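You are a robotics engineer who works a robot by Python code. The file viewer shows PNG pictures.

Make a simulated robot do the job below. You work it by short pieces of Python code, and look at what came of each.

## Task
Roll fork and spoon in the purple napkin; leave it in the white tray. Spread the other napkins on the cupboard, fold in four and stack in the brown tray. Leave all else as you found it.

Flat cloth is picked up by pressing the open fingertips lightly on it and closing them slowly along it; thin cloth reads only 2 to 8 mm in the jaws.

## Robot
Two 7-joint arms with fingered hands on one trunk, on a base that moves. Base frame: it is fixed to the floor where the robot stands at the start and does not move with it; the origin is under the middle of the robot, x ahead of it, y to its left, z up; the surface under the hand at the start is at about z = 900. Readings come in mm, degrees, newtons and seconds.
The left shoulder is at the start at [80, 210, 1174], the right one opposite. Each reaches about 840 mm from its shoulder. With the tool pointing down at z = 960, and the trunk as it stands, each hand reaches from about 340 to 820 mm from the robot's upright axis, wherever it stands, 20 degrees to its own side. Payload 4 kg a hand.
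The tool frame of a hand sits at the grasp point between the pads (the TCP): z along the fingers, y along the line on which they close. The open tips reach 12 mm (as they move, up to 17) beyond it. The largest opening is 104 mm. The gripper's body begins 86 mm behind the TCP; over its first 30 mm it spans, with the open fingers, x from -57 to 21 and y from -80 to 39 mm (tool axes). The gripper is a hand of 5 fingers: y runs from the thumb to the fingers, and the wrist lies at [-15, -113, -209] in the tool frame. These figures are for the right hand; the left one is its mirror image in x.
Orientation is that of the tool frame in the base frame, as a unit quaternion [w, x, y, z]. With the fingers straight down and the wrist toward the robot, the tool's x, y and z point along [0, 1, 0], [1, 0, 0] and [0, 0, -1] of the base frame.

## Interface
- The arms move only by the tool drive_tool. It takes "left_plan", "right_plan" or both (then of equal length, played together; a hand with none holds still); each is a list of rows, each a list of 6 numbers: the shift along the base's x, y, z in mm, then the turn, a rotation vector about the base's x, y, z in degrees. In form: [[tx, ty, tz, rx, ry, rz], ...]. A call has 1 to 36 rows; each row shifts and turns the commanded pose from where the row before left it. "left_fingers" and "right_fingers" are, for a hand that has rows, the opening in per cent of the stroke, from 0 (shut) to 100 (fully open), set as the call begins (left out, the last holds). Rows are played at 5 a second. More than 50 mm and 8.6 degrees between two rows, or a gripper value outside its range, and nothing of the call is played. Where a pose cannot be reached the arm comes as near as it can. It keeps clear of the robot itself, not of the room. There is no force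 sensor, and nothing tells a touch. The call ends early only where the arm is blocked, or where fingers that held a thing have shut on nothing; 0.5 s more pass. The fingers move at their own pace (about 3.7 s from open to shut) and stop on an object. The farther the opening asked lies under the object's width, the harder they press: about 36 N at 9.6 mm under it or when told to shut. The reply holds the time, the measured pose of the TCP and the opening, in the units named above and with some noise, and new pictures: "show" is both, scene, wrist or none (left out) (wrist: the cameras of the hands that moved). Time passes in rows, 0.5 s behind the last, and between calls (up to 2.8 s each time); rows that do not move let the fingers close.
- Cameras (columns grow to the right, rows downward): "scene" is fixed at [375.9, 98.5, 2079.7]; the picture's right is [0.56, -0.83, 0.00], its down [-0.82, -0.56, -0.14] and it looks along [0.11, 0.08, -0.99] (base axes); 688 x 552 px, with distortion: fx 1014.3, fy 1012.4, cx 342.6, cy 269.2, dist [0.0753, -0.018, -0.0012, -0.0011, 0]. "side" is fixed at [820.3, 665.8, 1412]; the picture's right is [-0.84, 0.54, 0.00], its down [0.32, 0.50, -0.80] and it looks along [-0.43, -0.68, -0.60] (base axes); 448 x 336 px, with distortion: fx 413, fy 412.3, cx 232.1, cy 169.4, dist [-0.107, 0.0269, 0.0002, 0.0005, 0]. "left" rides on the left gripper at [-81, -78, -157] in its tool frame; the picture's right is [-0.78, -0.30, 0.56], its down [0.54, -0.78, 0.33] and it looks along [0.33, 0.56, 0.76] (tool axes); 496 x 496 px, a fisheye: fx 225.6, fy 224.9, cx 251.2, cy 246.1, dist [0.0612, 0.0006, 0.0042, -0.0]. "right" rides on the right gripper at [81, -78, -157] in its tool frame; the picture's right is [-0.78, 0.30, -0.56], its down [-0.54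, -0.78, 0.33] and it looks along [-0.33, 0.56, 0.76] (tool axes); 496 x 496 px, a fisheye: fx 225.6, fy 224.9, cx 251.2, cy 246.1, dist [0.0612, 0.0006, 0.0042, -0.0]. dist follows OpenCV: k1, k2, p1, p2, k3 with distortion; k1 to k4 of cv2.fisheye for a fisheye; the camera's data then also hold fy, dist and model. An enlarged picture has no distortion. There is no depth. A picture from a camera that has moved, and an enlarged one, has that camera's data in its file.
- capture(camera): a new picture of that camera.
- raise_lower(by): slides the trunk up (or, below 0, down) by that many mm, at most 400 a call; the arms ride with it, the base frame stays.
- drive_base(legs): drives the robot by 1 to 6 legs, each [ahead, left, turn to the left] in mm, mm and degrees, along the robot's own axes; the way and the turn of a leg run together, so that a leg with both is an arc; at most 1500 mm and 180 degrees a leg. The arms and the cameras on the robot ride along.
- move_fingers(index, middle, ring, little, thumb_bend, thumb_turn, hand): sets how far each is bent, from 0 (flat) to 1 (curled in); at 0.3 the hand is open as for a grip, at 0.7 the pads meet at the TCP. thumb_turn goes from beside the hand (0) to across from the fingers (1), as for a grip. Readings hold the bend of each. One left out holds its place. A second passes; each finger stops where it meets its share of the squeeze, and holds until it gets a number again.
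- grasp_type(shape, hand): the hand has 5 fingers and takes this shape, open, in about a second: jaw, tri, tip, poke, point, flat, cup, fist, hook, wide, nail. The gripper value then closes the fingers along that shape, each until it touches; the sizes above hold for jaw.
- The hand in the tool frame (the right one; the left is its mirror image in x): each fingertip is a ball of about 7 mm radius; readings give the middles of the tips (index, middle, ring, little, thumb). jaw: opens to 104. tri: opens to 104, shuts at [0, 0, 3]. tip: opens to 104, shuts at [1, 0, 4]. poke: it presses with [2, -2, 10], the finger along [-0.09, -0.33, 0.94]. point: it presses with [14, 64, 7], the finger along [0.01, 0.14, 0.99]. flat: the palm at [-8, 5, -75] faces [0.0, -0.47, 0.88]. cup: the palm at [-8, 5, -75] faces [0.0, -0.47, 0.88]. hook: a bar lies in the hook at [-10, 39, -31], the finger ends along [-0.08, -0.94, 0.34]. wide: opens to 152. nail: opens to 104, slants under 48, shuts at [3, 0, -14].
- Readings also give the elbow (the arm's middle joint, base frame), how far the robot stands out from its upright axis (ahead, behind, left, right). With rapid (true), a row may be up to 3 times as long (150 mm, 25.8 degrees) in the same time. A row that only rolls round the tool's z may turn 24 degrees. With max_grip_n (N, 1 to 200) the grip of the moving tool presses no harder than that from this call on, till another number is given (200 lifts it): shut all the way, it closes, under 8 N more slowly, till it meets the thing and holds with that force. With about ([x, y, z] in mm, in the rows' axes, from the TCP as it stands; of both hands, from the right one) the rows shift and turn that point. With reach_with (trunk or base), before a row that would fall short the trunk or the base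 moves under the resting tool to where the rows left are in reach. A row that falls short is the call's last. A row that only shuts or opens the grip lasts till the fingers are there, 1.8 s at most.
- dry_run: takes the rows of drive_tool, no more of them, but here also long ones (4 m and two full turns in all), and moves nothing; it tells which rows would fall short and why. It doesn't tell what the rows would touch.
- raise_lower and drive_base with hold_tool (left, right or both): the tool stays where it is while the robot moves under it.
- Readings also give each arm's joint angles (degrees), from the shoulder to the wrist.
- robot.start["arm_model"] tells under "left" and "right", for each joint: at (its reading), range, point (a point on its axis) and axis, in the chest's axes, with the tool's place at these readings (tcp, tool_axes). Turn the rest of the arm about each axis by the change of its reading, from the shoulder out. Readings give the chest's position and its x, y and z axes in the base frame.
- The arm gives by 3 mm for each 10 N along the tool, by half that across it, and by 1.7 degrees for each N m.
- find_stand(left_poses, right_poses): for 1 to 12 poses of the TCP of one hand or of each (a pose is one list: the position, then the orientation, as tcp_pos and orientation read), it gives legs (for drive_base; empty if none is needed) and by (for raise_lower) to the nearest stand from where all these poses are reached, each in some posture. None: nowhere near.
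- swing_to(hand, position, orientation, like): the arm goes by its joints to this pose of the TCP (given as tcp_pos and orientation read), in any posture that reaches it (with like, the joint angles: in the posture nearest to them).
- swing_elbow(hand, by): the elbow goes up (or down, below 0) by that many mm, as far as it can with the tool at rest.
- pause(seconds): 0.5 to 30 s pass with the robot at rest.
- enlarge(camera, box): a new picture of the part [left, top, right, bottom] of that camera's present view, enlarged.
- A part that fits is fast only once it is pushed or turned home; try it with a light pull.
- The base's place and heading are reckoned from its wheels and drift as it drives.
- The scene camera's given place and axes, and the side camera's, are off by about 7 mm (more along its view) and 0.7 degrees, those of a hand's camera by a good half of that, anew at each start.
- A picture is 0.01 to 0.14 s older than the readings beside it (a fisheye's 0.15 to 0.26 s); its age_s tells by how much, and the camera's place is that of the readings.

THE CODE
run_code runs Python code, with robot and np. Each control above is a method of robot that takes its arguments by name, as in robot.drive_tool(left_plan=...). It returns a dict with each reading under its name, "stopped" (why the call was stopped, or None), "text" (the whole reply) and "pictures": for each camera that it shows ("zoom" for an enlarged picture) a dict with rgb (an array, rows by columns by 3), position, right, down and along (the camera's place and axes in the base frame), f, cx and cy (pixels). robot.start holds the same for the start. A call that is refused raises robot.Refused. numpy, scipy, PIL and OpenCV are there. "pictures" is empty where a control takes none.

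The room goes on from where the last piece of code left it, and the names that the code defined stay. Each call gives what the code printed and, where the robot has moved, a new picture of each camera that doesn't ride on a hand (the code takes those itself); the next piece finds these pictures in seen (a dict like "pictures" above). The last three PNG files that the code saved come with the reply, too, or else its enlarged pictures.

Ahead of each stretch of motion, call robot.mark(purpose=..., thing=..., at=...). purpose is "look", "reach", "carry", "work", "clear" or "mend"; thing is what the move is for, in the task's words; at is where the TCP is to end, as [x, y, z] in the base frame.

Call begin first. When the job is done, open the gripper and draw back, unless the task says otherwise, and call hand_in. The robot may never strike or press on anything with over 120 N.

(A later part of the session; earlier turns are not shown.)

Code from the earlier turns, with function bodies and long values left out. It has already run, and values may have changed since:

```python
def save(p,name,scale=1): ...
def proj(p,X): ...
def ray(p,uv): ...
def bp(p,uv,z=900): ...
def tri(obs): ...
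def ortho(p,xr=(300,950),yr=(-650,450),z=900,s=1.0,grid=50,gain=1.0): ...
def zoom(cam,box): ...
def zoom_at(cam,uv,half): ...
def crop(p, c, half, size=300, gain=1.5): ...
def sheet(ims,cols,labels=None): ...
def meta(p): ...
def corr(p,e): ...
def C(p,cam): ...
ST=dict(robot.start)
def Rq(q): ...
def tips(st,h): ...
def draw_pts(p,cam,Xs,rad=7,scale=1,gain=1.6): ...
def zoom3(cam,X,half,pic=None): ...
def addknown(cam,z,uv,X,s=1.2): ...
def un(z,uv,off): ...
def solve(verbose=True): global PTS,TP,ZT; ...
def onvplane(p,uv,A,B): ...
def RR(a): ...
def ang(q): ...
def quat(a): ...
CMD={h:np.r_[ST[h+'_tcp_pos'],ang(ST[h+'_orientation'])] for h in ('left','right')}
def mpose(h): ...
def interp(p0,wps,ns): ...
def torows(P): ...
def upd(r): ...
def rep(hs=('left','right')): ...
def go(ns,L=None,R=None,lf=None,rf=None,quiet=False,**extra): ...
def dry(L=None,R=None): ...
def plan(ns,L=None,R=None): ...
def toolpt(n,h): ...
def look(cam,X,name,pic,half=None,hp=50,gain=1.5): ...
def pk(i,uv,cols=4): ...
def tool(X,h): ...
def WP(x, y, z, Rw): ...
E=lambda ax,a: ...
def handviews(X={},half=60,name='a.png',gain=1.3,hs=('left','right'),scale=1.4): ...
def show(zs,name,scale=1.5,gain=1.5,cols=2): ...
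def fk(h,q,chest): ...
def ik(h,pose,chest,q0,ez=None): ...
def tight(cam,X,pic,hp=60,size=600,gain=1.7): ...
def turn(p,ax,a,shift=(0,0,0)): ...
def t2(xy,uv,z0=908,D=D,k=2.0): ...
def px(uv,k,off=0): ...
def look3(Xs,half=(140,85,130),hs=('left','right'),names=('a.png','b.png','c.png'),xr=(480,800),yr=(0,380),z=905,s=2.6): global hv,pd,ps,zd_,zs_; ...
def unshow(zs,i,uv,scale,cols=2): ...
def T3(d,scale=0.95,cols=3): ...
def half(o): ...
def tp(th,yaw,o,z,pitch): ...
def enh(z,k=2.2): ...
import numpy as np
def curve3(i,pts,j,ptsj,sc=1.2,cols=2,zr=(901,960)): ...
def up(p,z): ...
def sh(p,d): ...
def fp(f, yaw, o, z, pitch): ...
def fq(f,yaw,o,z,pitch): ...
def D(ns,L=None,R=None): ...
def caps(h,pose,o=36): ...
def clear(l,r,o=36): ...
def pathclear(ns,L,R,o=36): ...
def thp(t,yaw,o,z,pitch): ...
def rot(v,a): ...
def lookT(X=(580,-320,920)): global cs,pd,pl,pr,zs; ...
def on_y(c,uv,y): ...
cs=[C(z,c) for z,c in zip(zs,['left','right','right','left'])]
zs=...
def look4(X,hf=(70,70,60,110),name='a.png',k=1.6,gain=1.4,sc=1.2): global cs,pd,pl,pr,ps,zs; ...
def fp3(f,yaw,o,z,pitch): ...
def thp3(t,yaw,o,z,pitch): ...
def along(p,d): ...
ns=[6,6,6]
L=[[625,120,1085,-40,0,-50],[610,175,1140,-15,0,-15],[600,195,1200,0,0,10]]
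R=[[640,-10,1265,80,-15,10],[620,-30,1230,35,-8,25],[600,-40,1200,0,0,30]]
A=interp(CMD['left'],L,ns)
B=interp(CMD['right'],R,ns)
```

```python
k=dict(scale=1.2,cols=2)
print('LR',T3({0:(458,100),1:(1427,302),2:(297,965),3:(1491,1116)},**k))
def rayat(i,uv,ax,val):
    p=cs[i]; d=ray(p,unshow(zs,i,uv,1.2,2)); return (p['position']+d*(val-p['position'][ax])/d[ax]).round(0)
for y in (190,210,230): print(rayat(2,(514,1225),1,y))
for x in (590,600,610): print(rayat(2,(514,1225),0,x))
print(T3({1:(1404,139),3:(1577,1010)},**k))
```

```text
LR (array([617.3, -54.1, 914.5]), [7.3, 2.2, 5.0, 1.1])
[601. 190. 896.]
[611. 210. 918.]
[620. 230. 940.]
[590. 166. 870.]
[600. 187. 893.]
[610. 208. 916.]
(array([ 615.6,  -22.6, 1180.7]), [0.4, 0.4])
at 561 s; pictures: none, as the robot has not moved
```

```python
ns=[6,3,3,4,4,4]
xs=[(462,1203,0),(485,1178,2),(528,1146,5),(610,1075,9),(705,988,12),(775,925,12)]
L=[[x,205,z,0,p,6] for x,z,p in xs]
R=[[x-2,-40,z,0,p,28] for x,z,p in xs]
print(pathclear(ns,L,R,0)); D(ns,L,R)
D(ns+[3],L+[[810,205,922,0,4,3]],R+[[808,-40,922,0,4,15]])
```

```text
(np.float64(88.3), 0)
["left hand would fall short: row 5, 6 (row 5: the arm would meet the robot's body; short by 26.0 mm and 1.0 degrees; another posture of the arm reaches the last pose; with reach_with the robot looks for a place from which the rows are in reach)"]
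["left hand would fall short: row 5, 6 (row 5: the arm would meet the robot's body; short by 26.0 mm and 1.0 degrees; another posture of the arm reaches the last pose; with reach_with the robot looks for a place from which the rows are in reach)"]
at 561 s; pictures: scene, side
```

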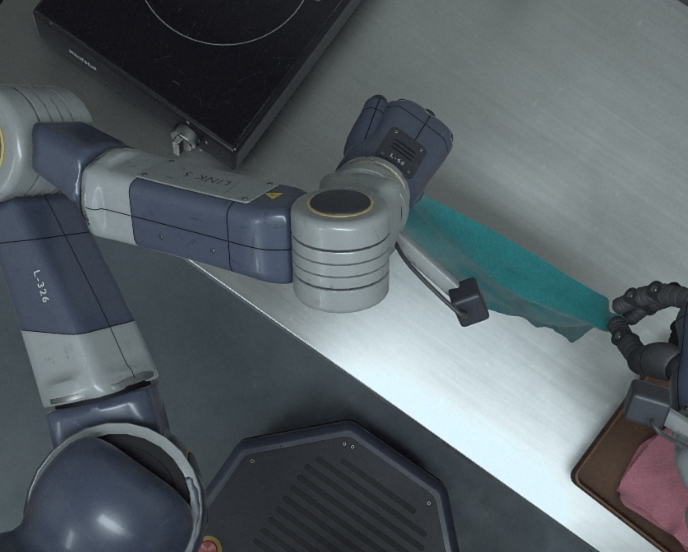

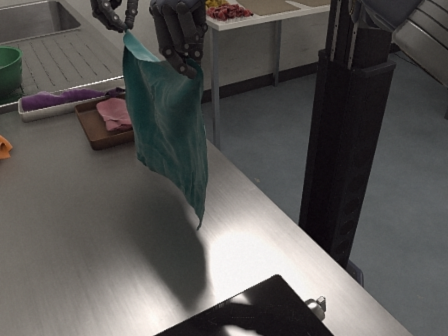

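```python
for x0,p0 in ((470,15),(480,12),(490,10),(480,20)):
    xs=[(x0,1203,p0),(x0+23,1178,p0),(x0+62,1146,p0),(x0+140,1075,12),(715,988,12),(785,925,12)]
    L=[[x,205,z,0,p,6] for x,z,p in xs]
    R=[[x-2,-40,z,0,p,28] for x,z,p in xs]
    print(x0,p0,pathclear(ns,L,R,0)); 
    D(ns+[3],L+[[820,205,922,0,4,3]],R+[[818,-40,922,0,4,15]])
```

```text
470 15 (np.float64(88.3), 0)
["left hand would fall short: row 4, 5, 6 (row 4: the arm would meet the robot's body; short by 22.0 mm and 3.0 degrees; another posture of the arm reaches the last pose; with reach_with the robot looks for a place from which the rows are in reach)"]
480 12 (np.float64(88.3), 0)
["left hand would fall short: row 4, 5, 6 (row 4: the arm would meet the robot's body; short by 10.0 mm and 1.0 degrees; another posture of the arm reaches the last pose; with reach_with the robot looks for a place from which the rows are in reach)"]
490 10 (np.float64(88.3), 0)
["left hand would fall short: row 5, 6 (row 5: the arm would meet the robot's body; short by 17.0 mm and 2.0 degrees; another posture of the arm reaches the last pose; with reach_with the robot looks for a place from which the rows are in reach)"]
480 20 (np.float64(88.3), 0)
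["left hand would fall short: row 4, 5, 6 (row 4: the arm would meet the robot's body; short by 23.0 mm and 4.0 degrees; another posture of the arm reaches the last pose; with reach_with the robot looks for a place from which the rows are in reach)"]
at 561 s; pictures: scene, side
```

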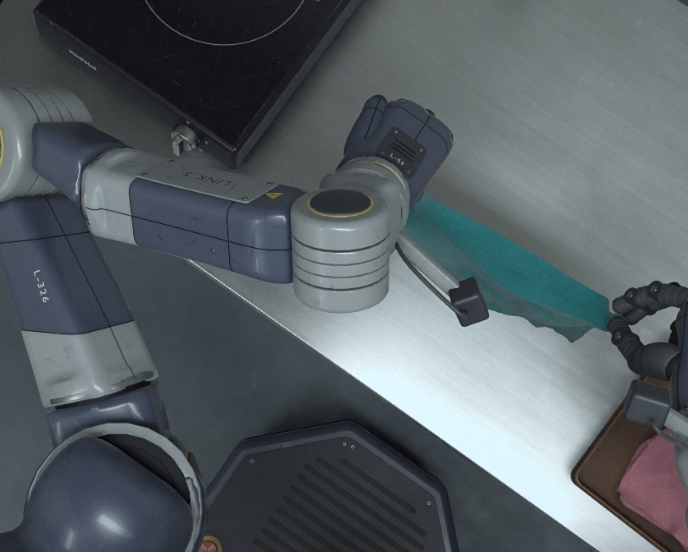

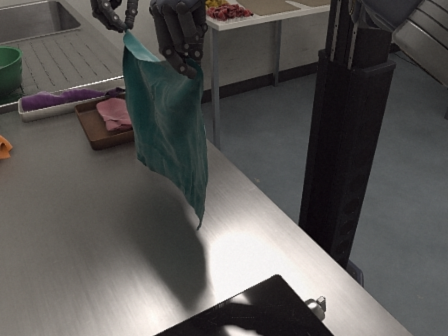

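```python
for x0,p0,rl in ((470,0,-8),(470,-10,0),(470,-15,-5),(480,0,-15),(500,0,0)):
    xs=[(x0,1203,p0,rl),(x0+23,1178,p0,rl),(x0+62,1146,p0/2,rl/2),(x0+140,1075,5,0),(715,988,12,3),(785,925,12,3)]
    L=[[x,205,z,0,p,r] for x,z,p,r in xs]
    R=[[x-2,-40,z,0,p,28] for x,z,p,r in xs]
    print(x0,p0,rl,pathclear(ns,L,R,0)); 
    D(ns+[3],L+[[820,205,922,0,4,3]],R+[[818,-40,922,0,4,15]])
```

```text
470 0 -8 (np.float64(88.3), 0)
['every row is in reach']
470 -10 0 (np.float64(88.3), 0)
["left hand would fall short: row 6 (row 6: the arm would meet the robot's body; short by 8.0 mm and 1.0 degrees; another posture of the arm reaches the last pose; with reach_with the robot looks for a place from which the rows are in reach)", "right hand would fall short: row 8, 9 (row 8: the arm would meet the robot's body; short by 13.0 mm and 0.0 degrees; another posture of the arm reaches the last pose; with reach_with the robot looks for a place from which the rows are in reach)"]
470 -15 -5 (np.float64(88.3), 0)
["left hand would fall short: row 5, 6 (row 5: the arm would meet the robot's body; short by 11.0 mm and 2.0 degrees; another posture of the arm reaches the last pose; with reach_with the robot looks for a place from which the rows are in reach)", "right hand would fall short: row 5, 6, 8 (row 5: the arm would meet the robot's body; short by 8.0 mm and 1.0 degrees; another posture of the arm reaches the last pose; with reach_with the robot looks for a place from which the rows are in reach)"]
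480 0 -15 (np.float64(88.3), 0)
['every row is in reach']
500 0 0 (np.float64(88.3), 0)
['every row is in reach']
at 561 s; pictures: scene, side
```

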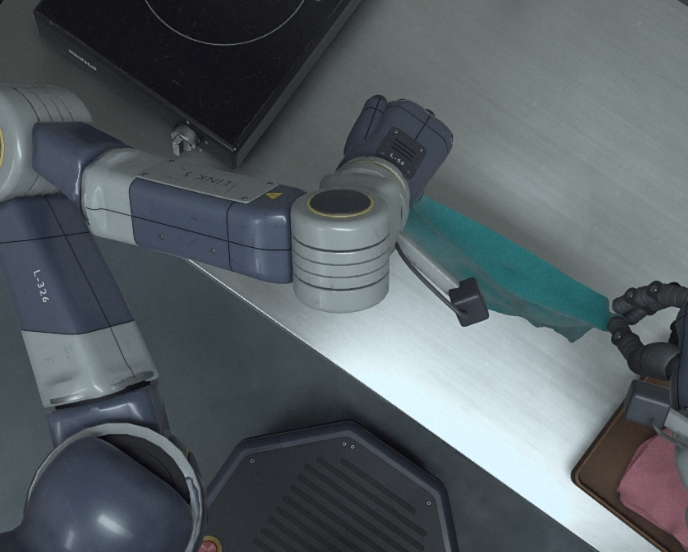

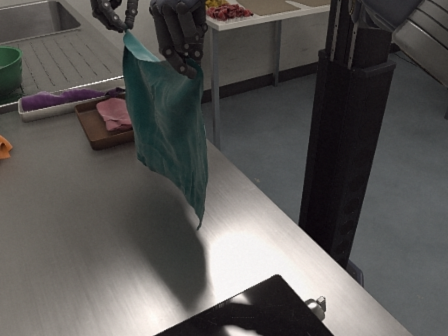

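```python
x0,p0,rl=475,0,-8
ns=[6,3,3,4,4,2]
xs=[(x0,1203,p0,rl),(x0+23,1178,p0,rl),(x0+62,1146,p0/2,rl/2),(x0+140,1075,5,0),(712,988,12,3),(752,954,12,3)]
L=[[x,205,z,0,p,r] for x,z,p,r in xs]
R=[[x-2,-40,z,0,p,28] for x,z,p,r in xs]
D(ns,L,R)
robot.mark(purpose='work',thing='teal napkin',at=[785,205,925])
go(ns,L,R)
look4([660,80,915],(170,150,130,200),sc=1.1)
```

```text
['every row is in reach']
left pose [752.2 205.  952.9   0.1  12.    2.9] err [ 0.2  0.  -1.1  0.1  0.  -0.1] w 0.0 bend [0.7, 0.71, 1.0, 1.0, 0.7, 1.0] 
   J [39.4, 78.0, -89.3, 77.5, 59.7, -70.2, 40.9] elbow [458.0, 410.0, 1189.0]
right pose [753.3 -40.3 952.1   0.1  11.9  28.1] err [ 3.3 -0.3 -1.9  0.1 -0.1  0.1] w 8.5 bend [0.7, 0.7, 1.0, 1.0, 0.67, 1.0] 
   J [31.2, 70.0, -85.6, 75.9, 66.9, -53.6, 56.8] elbow [472.0, -374.0, 1148.0]
t 567.0 stopped None chest [166.9, -0.2, 1252.1]
at 567 s; pictures: scene, side, a.png
```

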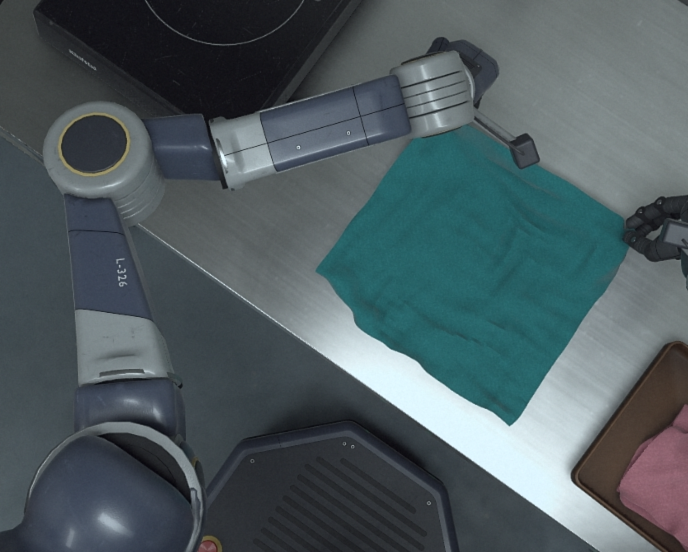

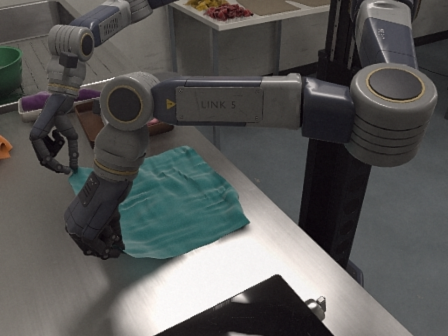

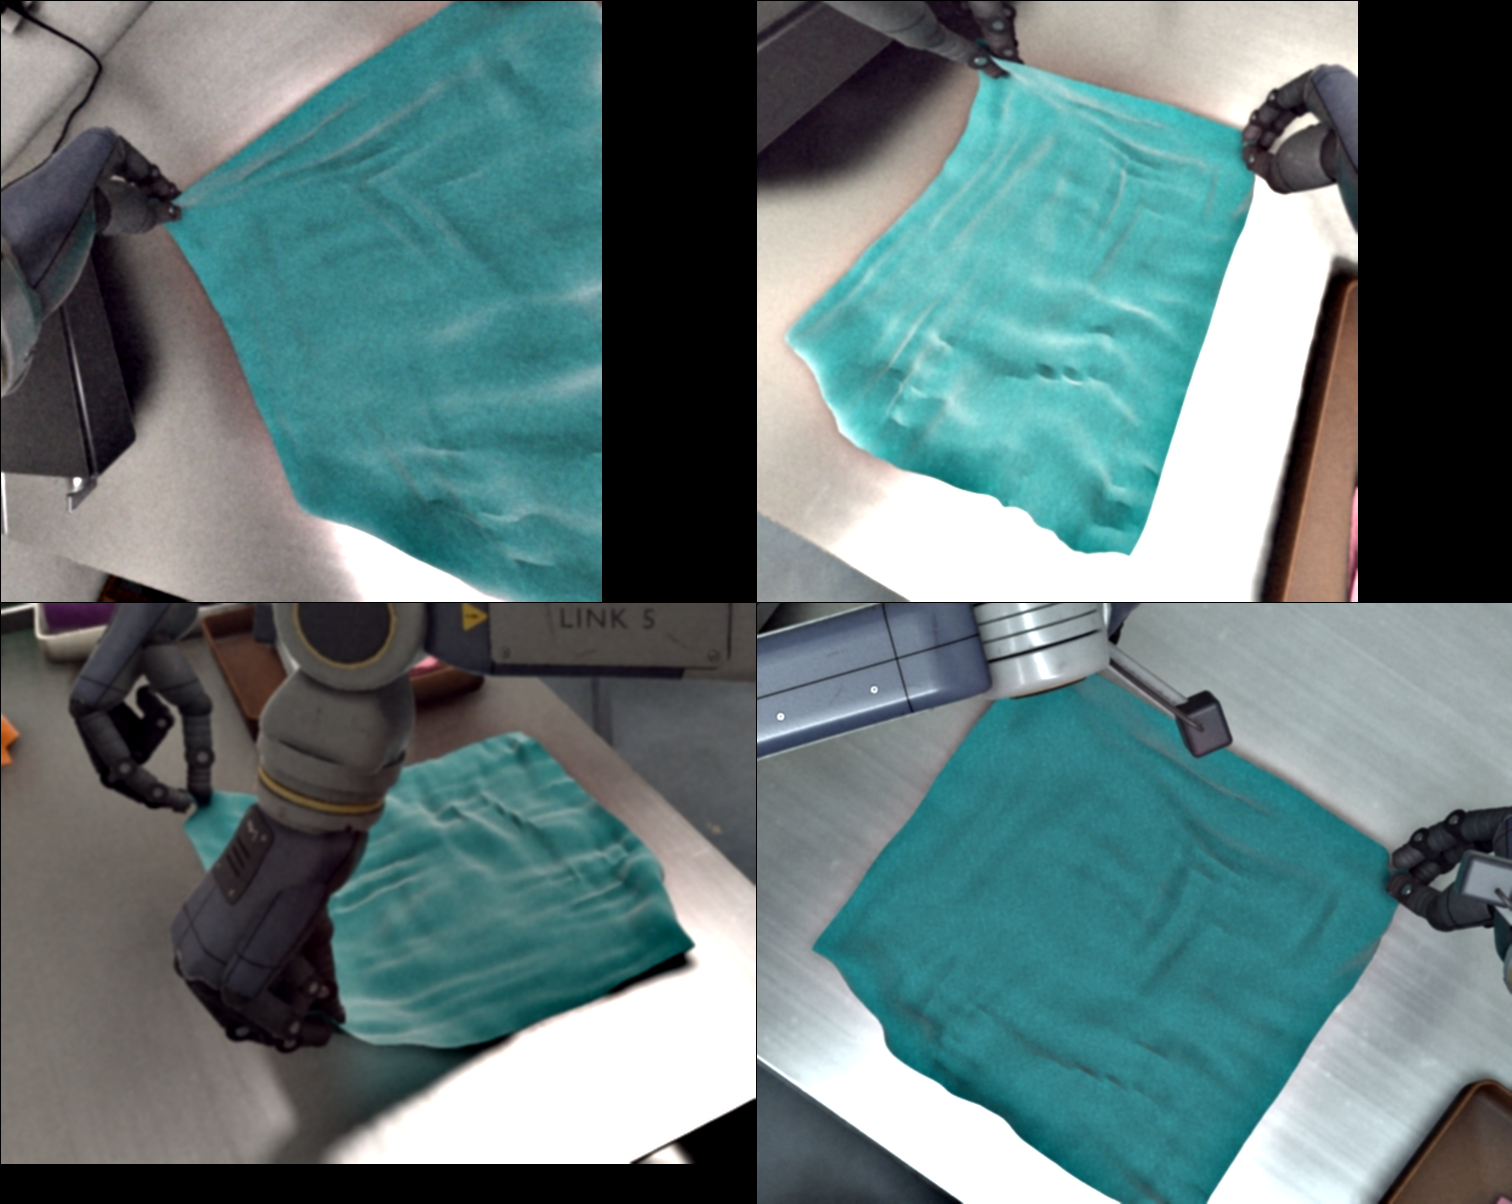

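```python
look3([560,80,905],half=(170,80,110),xr=(440,820),yr=(-100,280),z=908)
```

```text
at 567 s; pictures: a.png, b.png, c.png
```

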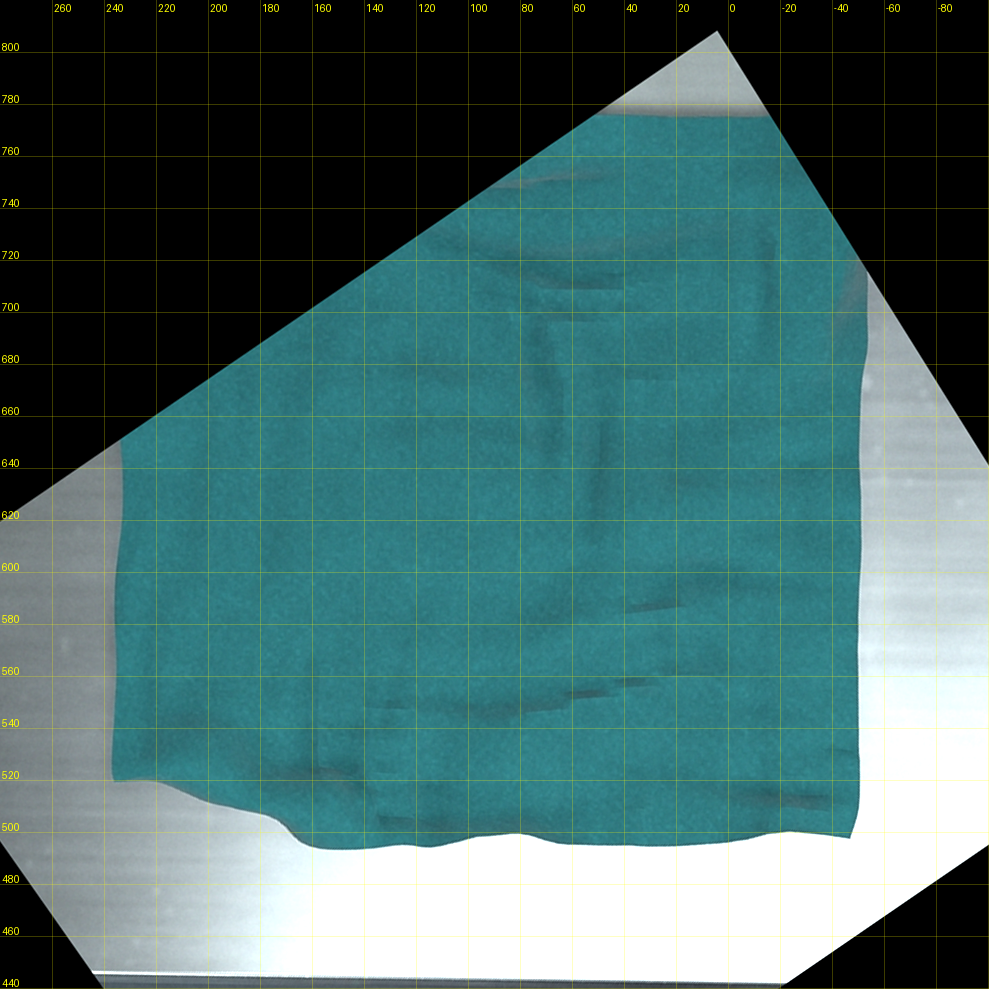

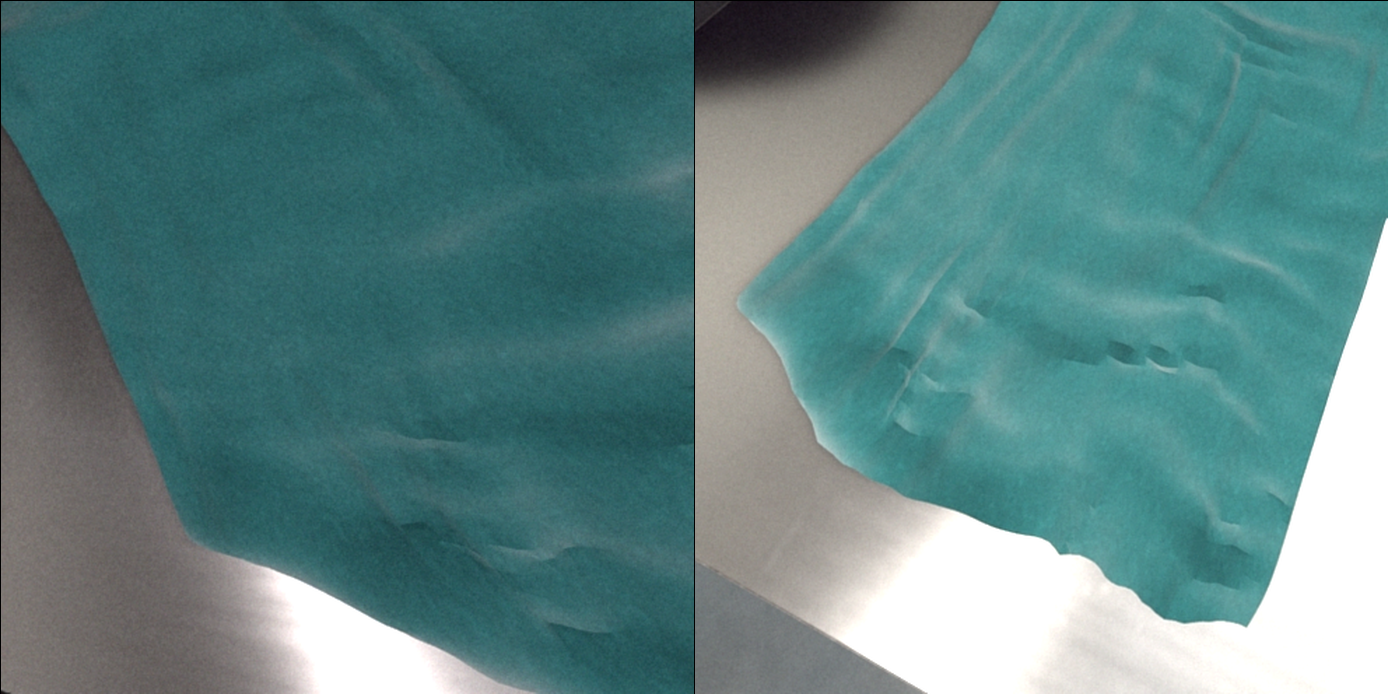

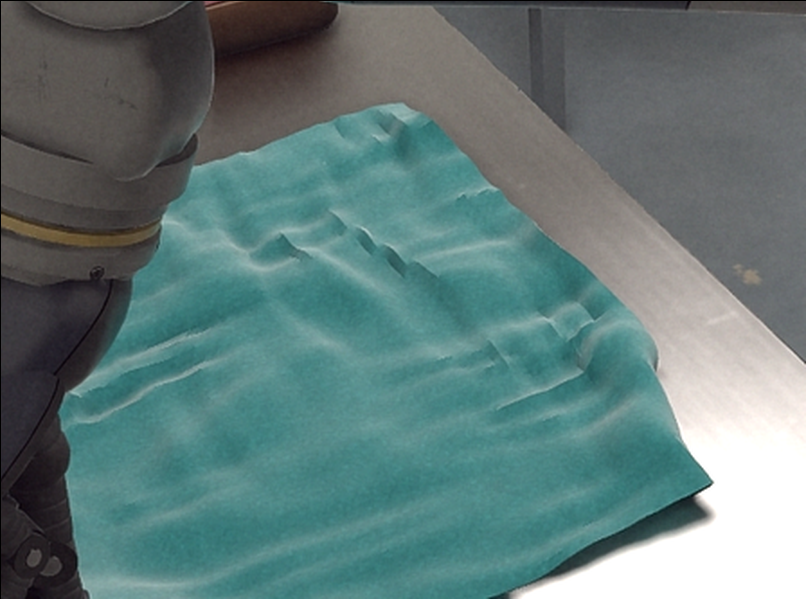

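```python
ns=[6]
L=[[815,205,942,0,8,3]]; R=[[811,-41,942,0,8,26]]
D(ns+[3],L+[[860,205,922,0,0,3]],R+[[858,-40,922,0,0,15]])
robot.mark(purpose='work',thing='teal napkin',at=[815,205,942])
go(ns,L,R)
look3([640,100,905],half=(220,90,130),xr=(480,860),yr=(-100,280),z=908)
```

```text
['every row is in reach']
left pose [815.9 204.8 941.3   0.1   7.9   3. ] err [ 0.9 -0.2 -0.7  0.1 -0.1  0. ] w 0.0 bend [0.7, 0.71, 1.0, 1.0, 0.7, 1.0] 
   J [31.8, 77.2, -88.2, 62.5, 58.7, -62.5, 35.4] elbow [482.0, 380.0, 1185.0]
right pose [813.4 -41.5 940.2   0.    8.1  26. ] err [ 2.4 -0.5 -1.8  0.   0.1 -0. ] w 8.5 bend [0.7, 0.7, 1.0, 1.0, 0.67, 1.0] 
   J [23.3, 70.9, -83.7, 60.6, 69.0, -48.4, 47.8] elbow [494.0, -342.0, 1152.0]
t 569.3 stopped None chest [167.3, -0.3, 1252.6]
at 569 s; pictures: scene, side, a.png, b.png, c.png
```

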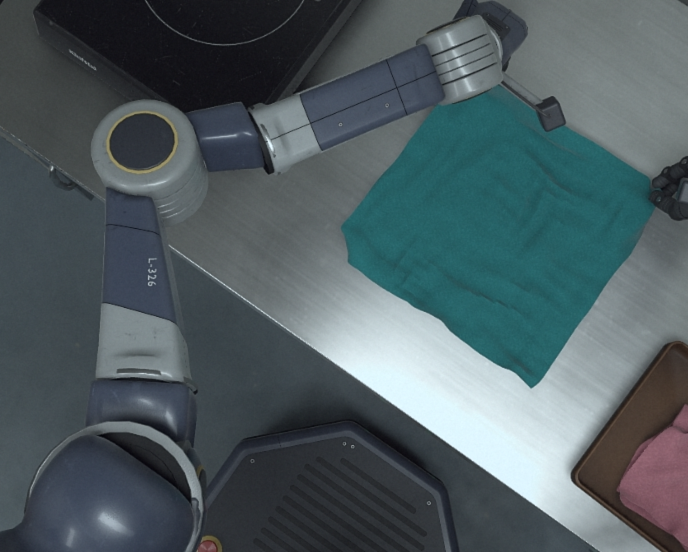

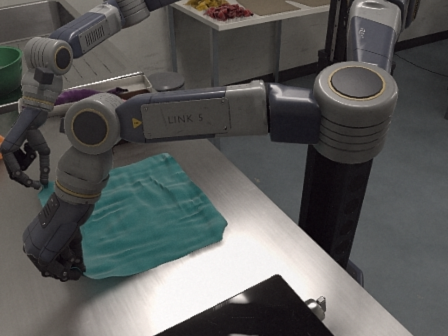

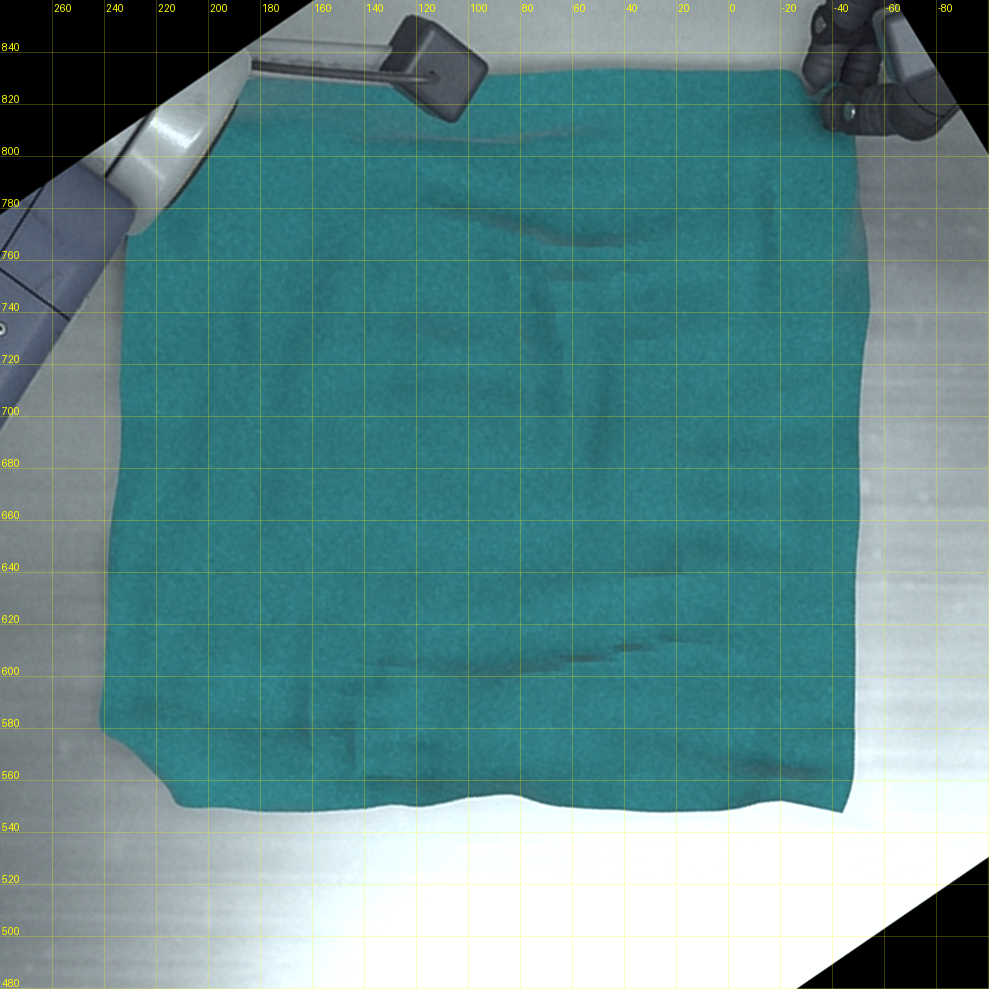

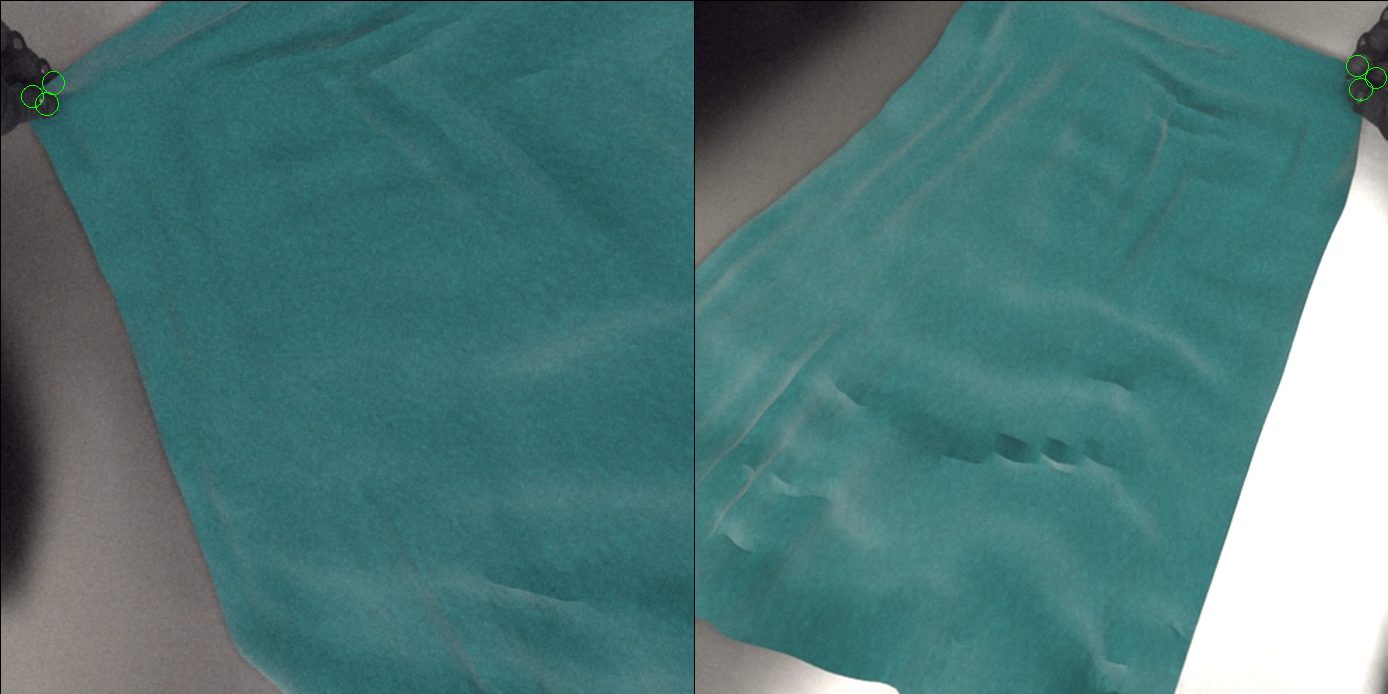

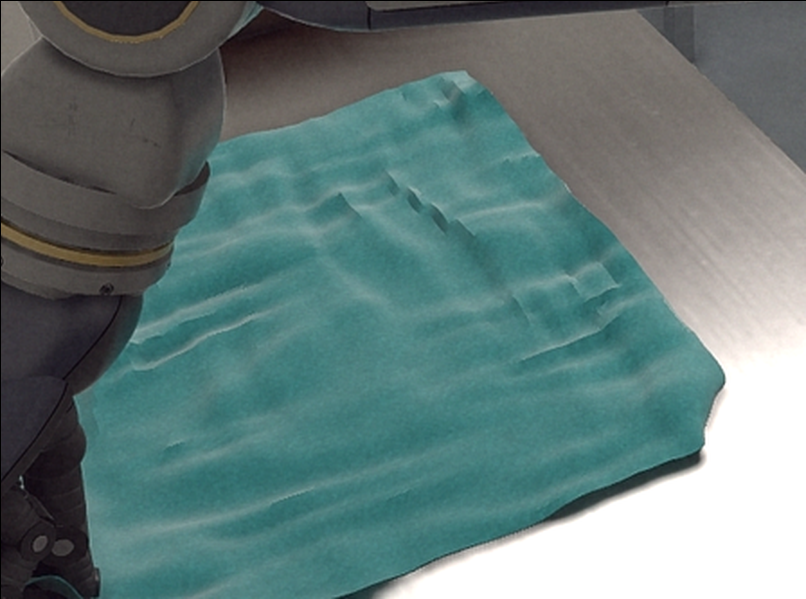

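```python
ns=[3]
L=[[821,206,923,0,8,2]]; R=[[817,-41,925,0,8,20]]
robot.mark(purpose='work',thing='teal napkin',at=[821,206,923])
go(ns,L,R,quiet=True)
ns=[5,3]
L=[[856,208,922,0,2,0],[860,208,965,0,-2,0]]; R=[[852,-43,924,0,2,10],[856,-40,965,0,-2,3]]
D(ns,L,R)
robot.mark(purpose='clear',thing='teal napkin',at=[860,208,965])
go(ns,L,R,lf=36,rf=36)
look3([740,90,905],half=(230,100,150),xr=(520,900),yr=(-100,280),z=908)
```

```text
['every row is in reach']
left pose [861.6 208.4 964.1  -0.   -2.1   0.3] err [ 1.6  0.4 -0.9 -0.  -0.1  0.3] w 38.5 bend [0.55, 0.56, 0.95, 0.96, 0.55, 1.0] 
   J [32.0, 77.0, -86.1, 60.0, 54.7, -53.2, 36.0] elbow [481.0, 380.0, 1183.0]
right pose [858.5 -40.1 963.7   0.   -1.9   3.1] err [ 2.5 -0.1 -1.3  0.   0.1  0.1] w 37.0 bend [0.55, 0.56, 0.95, 0.96, 0.56, 1.0] 
   J [10.5, 80.5, -91.4, 53.1, 54.0, -54.6, 55.0] elbow [529.0, -285.0, 1203.0]
t 572.5 stopped None chest [167.4, -0.0, 1252.0]
at 572 s; pictures: scene, side, a.png, b.png, c.png
```

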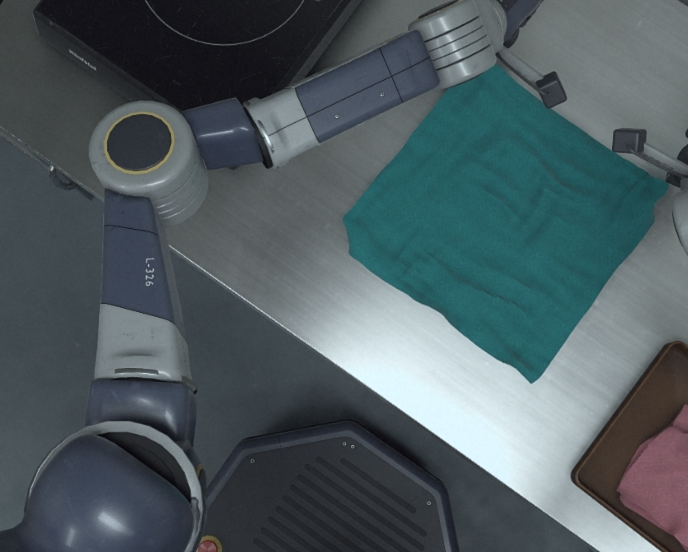

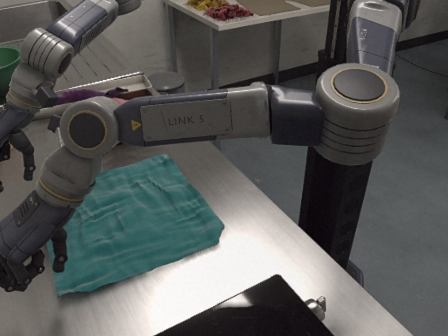

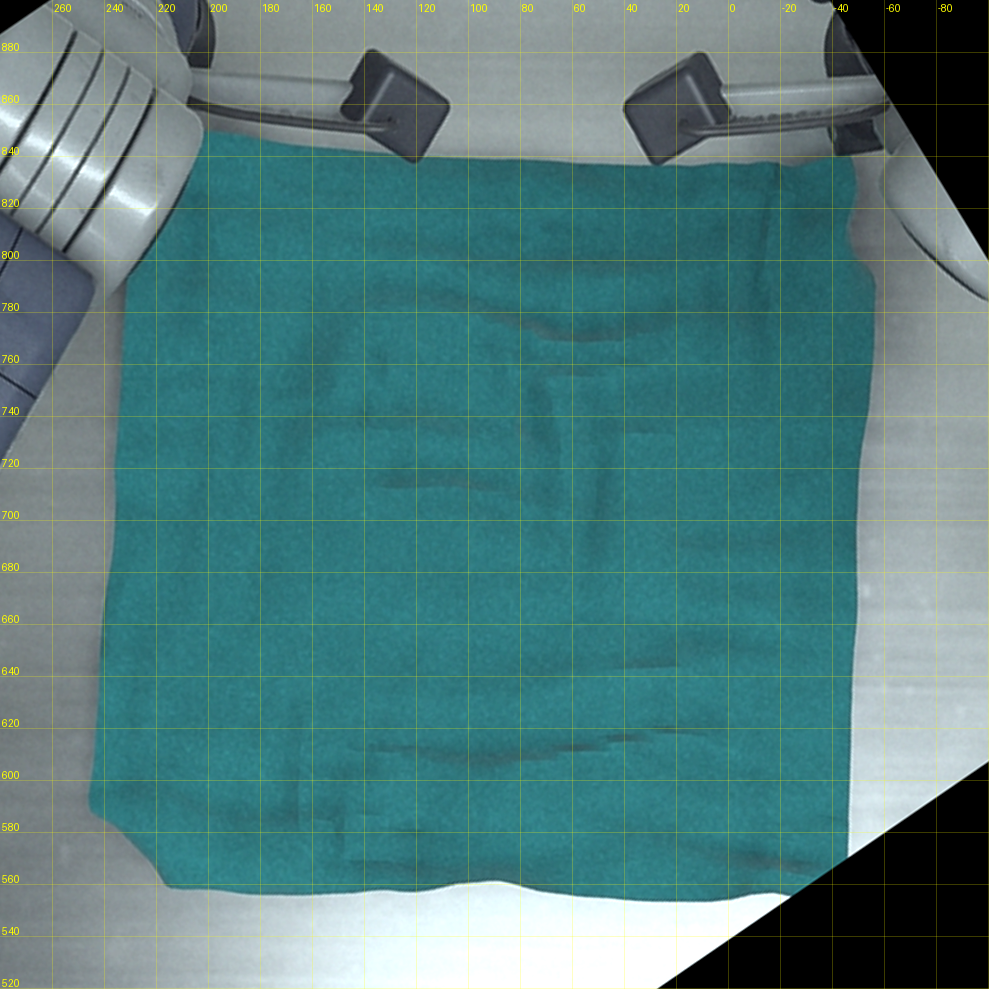

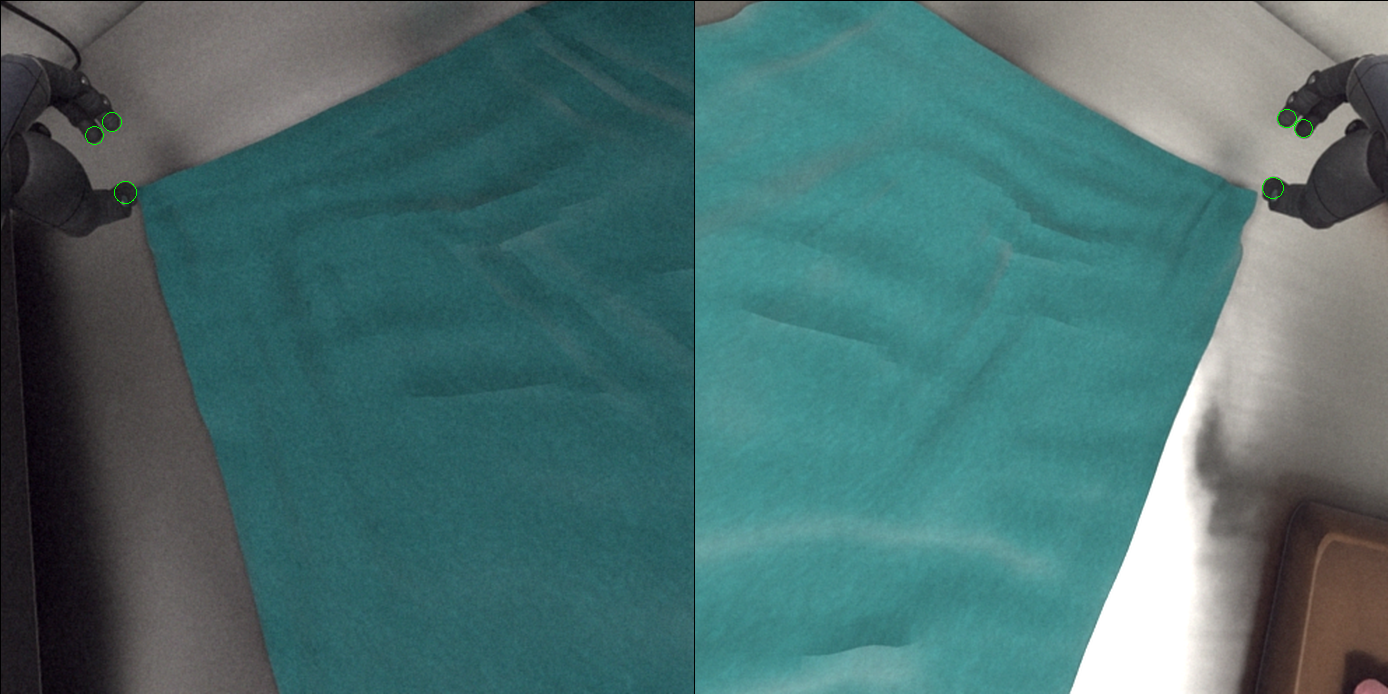

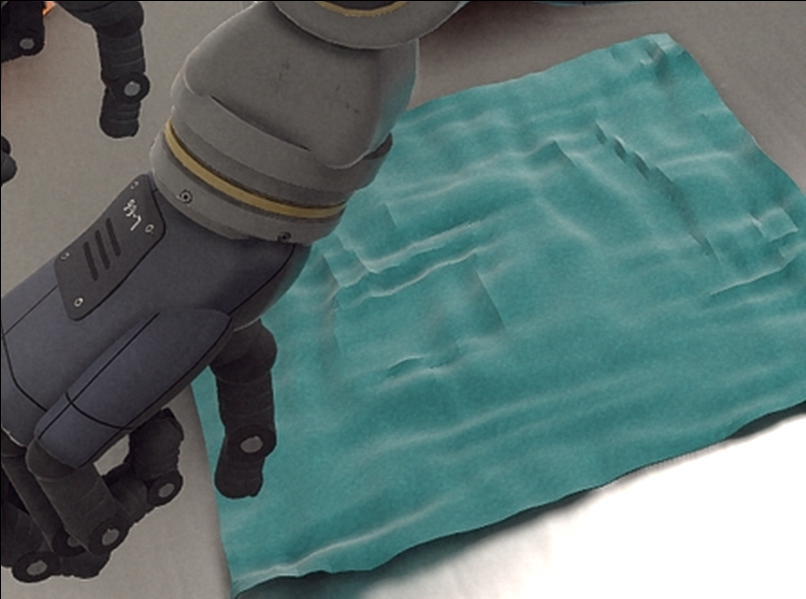

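```python
def outline(cam='scene',X=None,half_=230,col='teal',z=906):
    p=robot.capture(camera=cam)['pictures'][cam]
    zz=zoom3(cam,X,half_,p); c=C(zz,cam)
    import cv2
    hsv=cv2.cvtColor(np.ascontiguousarray(zz['rgb']),cv2.COLOR_RGB2HSV).astype(int)
    if col=='teal': m=(hsv[...,0]>78)&(hsv[...,0]<102)&(hsv[...,1]>80)&(hsv[...,2]>35)
    else: m=(hsv[...,0]>4)&(hsv[...,0]<24)&(hsv[...,1]>130)&(hsv[...,2]>110)
    m=cv2.morphologyEx(m.astype(np.uint8),cv2.MORPH_OPEN,np.ones((3,3),np.uint8))
    cn=max(cv2.findContours(m,cv2.RETR_EXTERNAL,cv2.CHAIN_APPROX_NONE)[0],key=cv2.contourArea)[:,0]
    return np.array([bp(c,uv,z)[:2] for uv in cn.astype(float)])
def corners(P):
    return {n:P[np.argmax(P@np.array(d))].round(0) for n,d in (('FL',(1,1)),('FR',(1,-1)),('NL',(-1,1)),('NR',(-1,-1)))}
P=outline('scene',[700,90,905],260); print(corners(P))
Pl=outline('left',[830,200,905],110); print('left',corners(Pl)['FL']); 
Pr=outline('right',[830,-20,905],110); print('right',corners(Pr)['FR'])
for y in (225,215,205,195): print(y, Pl[np.abs(Pl[:,1]-y)<1.5][:,0].max().round(0))
for y in (-40,-30,-20,-10): print(y, Pr[np.abs(Pr[:,1]-y)<1.5][:,0].max().round(0))
for x in (840,820,800,780): print(x, Pl[np.abs(Pl[:,0]-x)<1.5][:,1].max().round(0), Pr[np.abs(Pr[:,0]-min(x,832))<1.5][:,1].min().round(0))
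print(half(36),half(12),half(0))
r=robot.pause(seconds=1.0); upd(r)
```

```text
{'FL': array([849., 202.]), 'FR': array([841., -46.]), 'NL': array([588., 245.]), 'NR': array([554., -41.])}
left [855. 225.]
right [840. -50.]
225 855.0
215 853.0
205 852.0
195 852.0
-40 839.0
-30 837.0
-20 838.0
-10 838.0
840 226.0 -52.0
820 230.0 -51.0
800 231.0 -51.0
780 234.0 -56.0
26.22 13.74 7.5
at 573 s; pictures: scene, side, 1640_zoom.png, 1642_zoom.png, 1644_zoom.png
```

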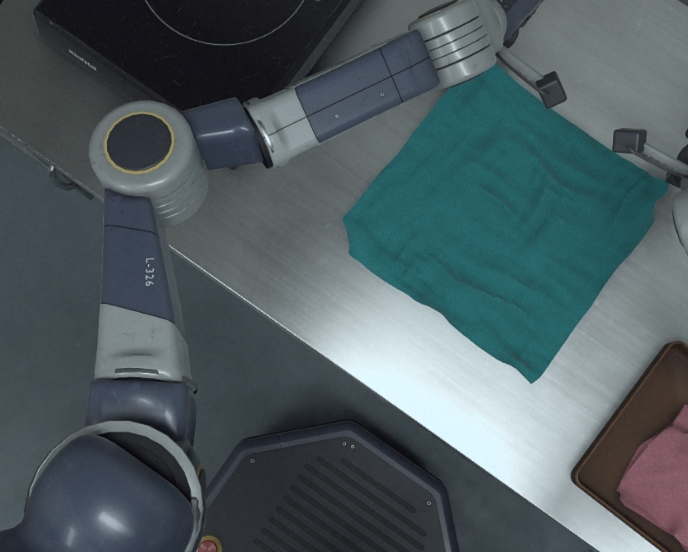

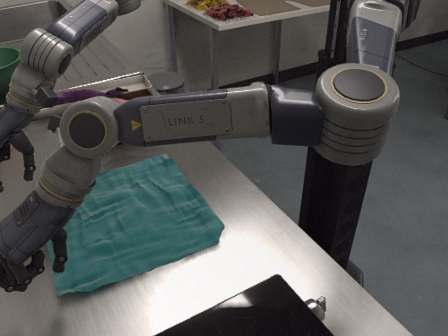

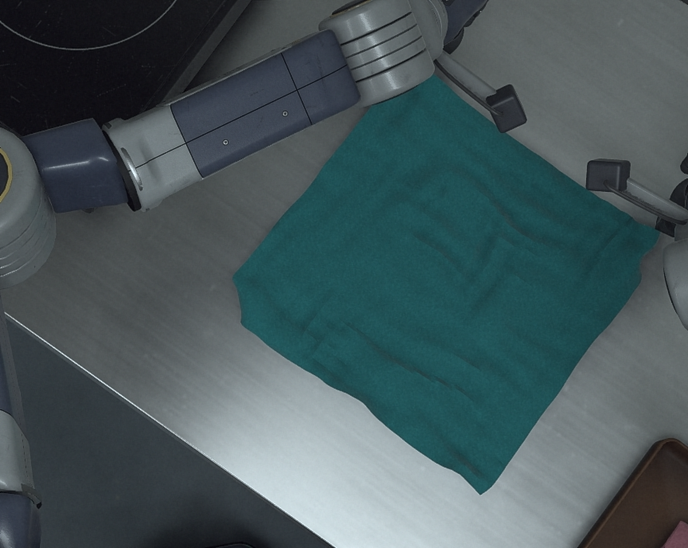

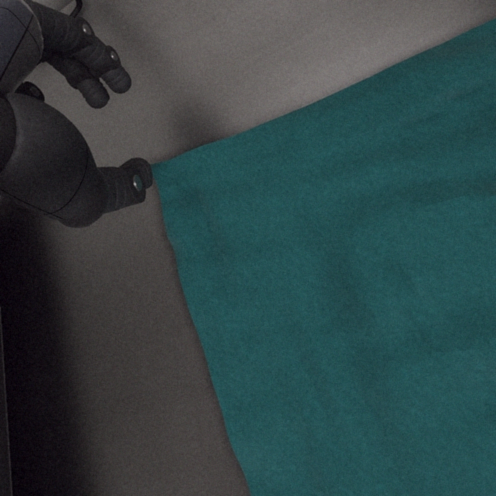

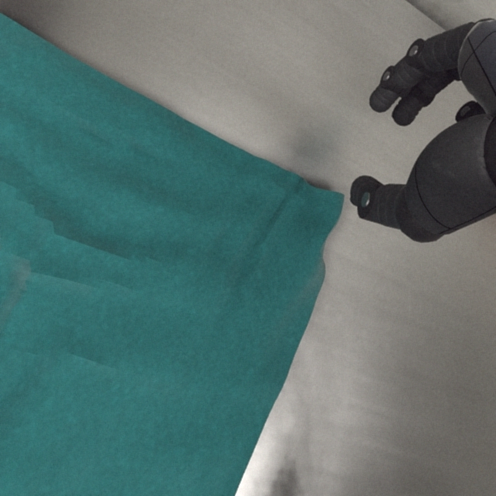

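```python
tl=(818,207); tr=(802.5,-29)
ns=[3,3]
L=[tp(tl,0,36,925,-0.5),tp(tl,0,36,909.8,-0.5)]; R=[tp(tr,0,36,926,-0.5),tp(tr,0,36,910.2,-0.5)]
D(ns,L,R)
robot.mark(purpose='reach',thing='teal napkin',at=[float(v) for v in L[-1][:3]])
go(ns,L,R)
print(tips(ST,'left').round(1)); print(tips(ST,'right').round(1))
go([5],[tp(tl,0,12,909.8,-0.5)],[tp(tr,0,12,910.2,-0.5)],lf=12,rf=12,max_grip_n=8,quiet=True)
go([3,2],[tp(tl,0,0,909.8,-0.5)]*2,[tp(tr,0,0,910.2,-0.5)]*2,lf=0,rf=0)
hv=handviews(X={'left':CMD['left'][:3],'right':CMD['right'][:3]},half=70,name='b.png',hs=('left','right'),gain=1.4,scale=1.4)
```

```text
['every row is in reach']
left pose [845.2 206.8 912.4   0.   -0.6   0. ] err [ 1.  -0.2  2.6  0.  -0.1  0. ] w 38.9 bend [0.55, 0.56, 0.95, 0.96, 0.55, 1.0] 
   J [32.4, 71.8, -89.0, 59.3, 51.5, -49.4, 37.6] elbow [473.0, 378.0, 1159.0]
right pose [830.9 -28.7 912.2  -0.   -0.5   0.3] err [ 2.2  0.3  2.  -0.   0.   0.3] w 37.7 bend [0.55, 0.56, 0.95, 0.96, 0.55, 1.0] 
   J [8.3, 76.3, -95.8, 53.9, 49.1, -54.4, 61.2] elbow [528.0, -273.0, 1184.0]
t 575.1 stopped None chest [165.0, -0.3, 1253.2]
[[871.1 198.1 908.8]
 [869.7 216.  909. ]
 [838.  231.9 967.7]
 [836.  244.8 973.7]
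 [819.3 207.9 908.4]]
[[856.2 -20.3 908. ]
 [857.3 -37.1 907.6]
 [823.9 -54.  967.5]
 [822.4 -65.3 974.1]
 [804.8 -29.3 909. ]]
left pose [827.3 207.1 911.2   0.   -1.    0. ] err [ 1.8  0.1  1.4  0.  -0.5  0. ] w 5.5 bend [0.71, 0.7, 1.0, 1.0, 0.68, 1.0] 
   J [35.9, 70.8, -89.8, 65.5, 48.3, -51.0, 40.9] elbow [461.0, 391.0, 1154.0]
right pose [813.2 -28.5 911.1   0.2  -0.5   0.2] err [3.2 0.5 0.9 0.2 0.  0.2] w 7.8 bend [0.7, 0.71, 1.0, 1.0, 0.67, 1.0] 
   J [10.7, 76.0, -96.5, 59.9, 46.5, -56.6, 64.8] elbow [525.0, -285.0, 1183.0]
t 578.1 stopped None chest [166.2, -0.0, 1253.0]
at 578 s; pictures: scene, side, b.png
```

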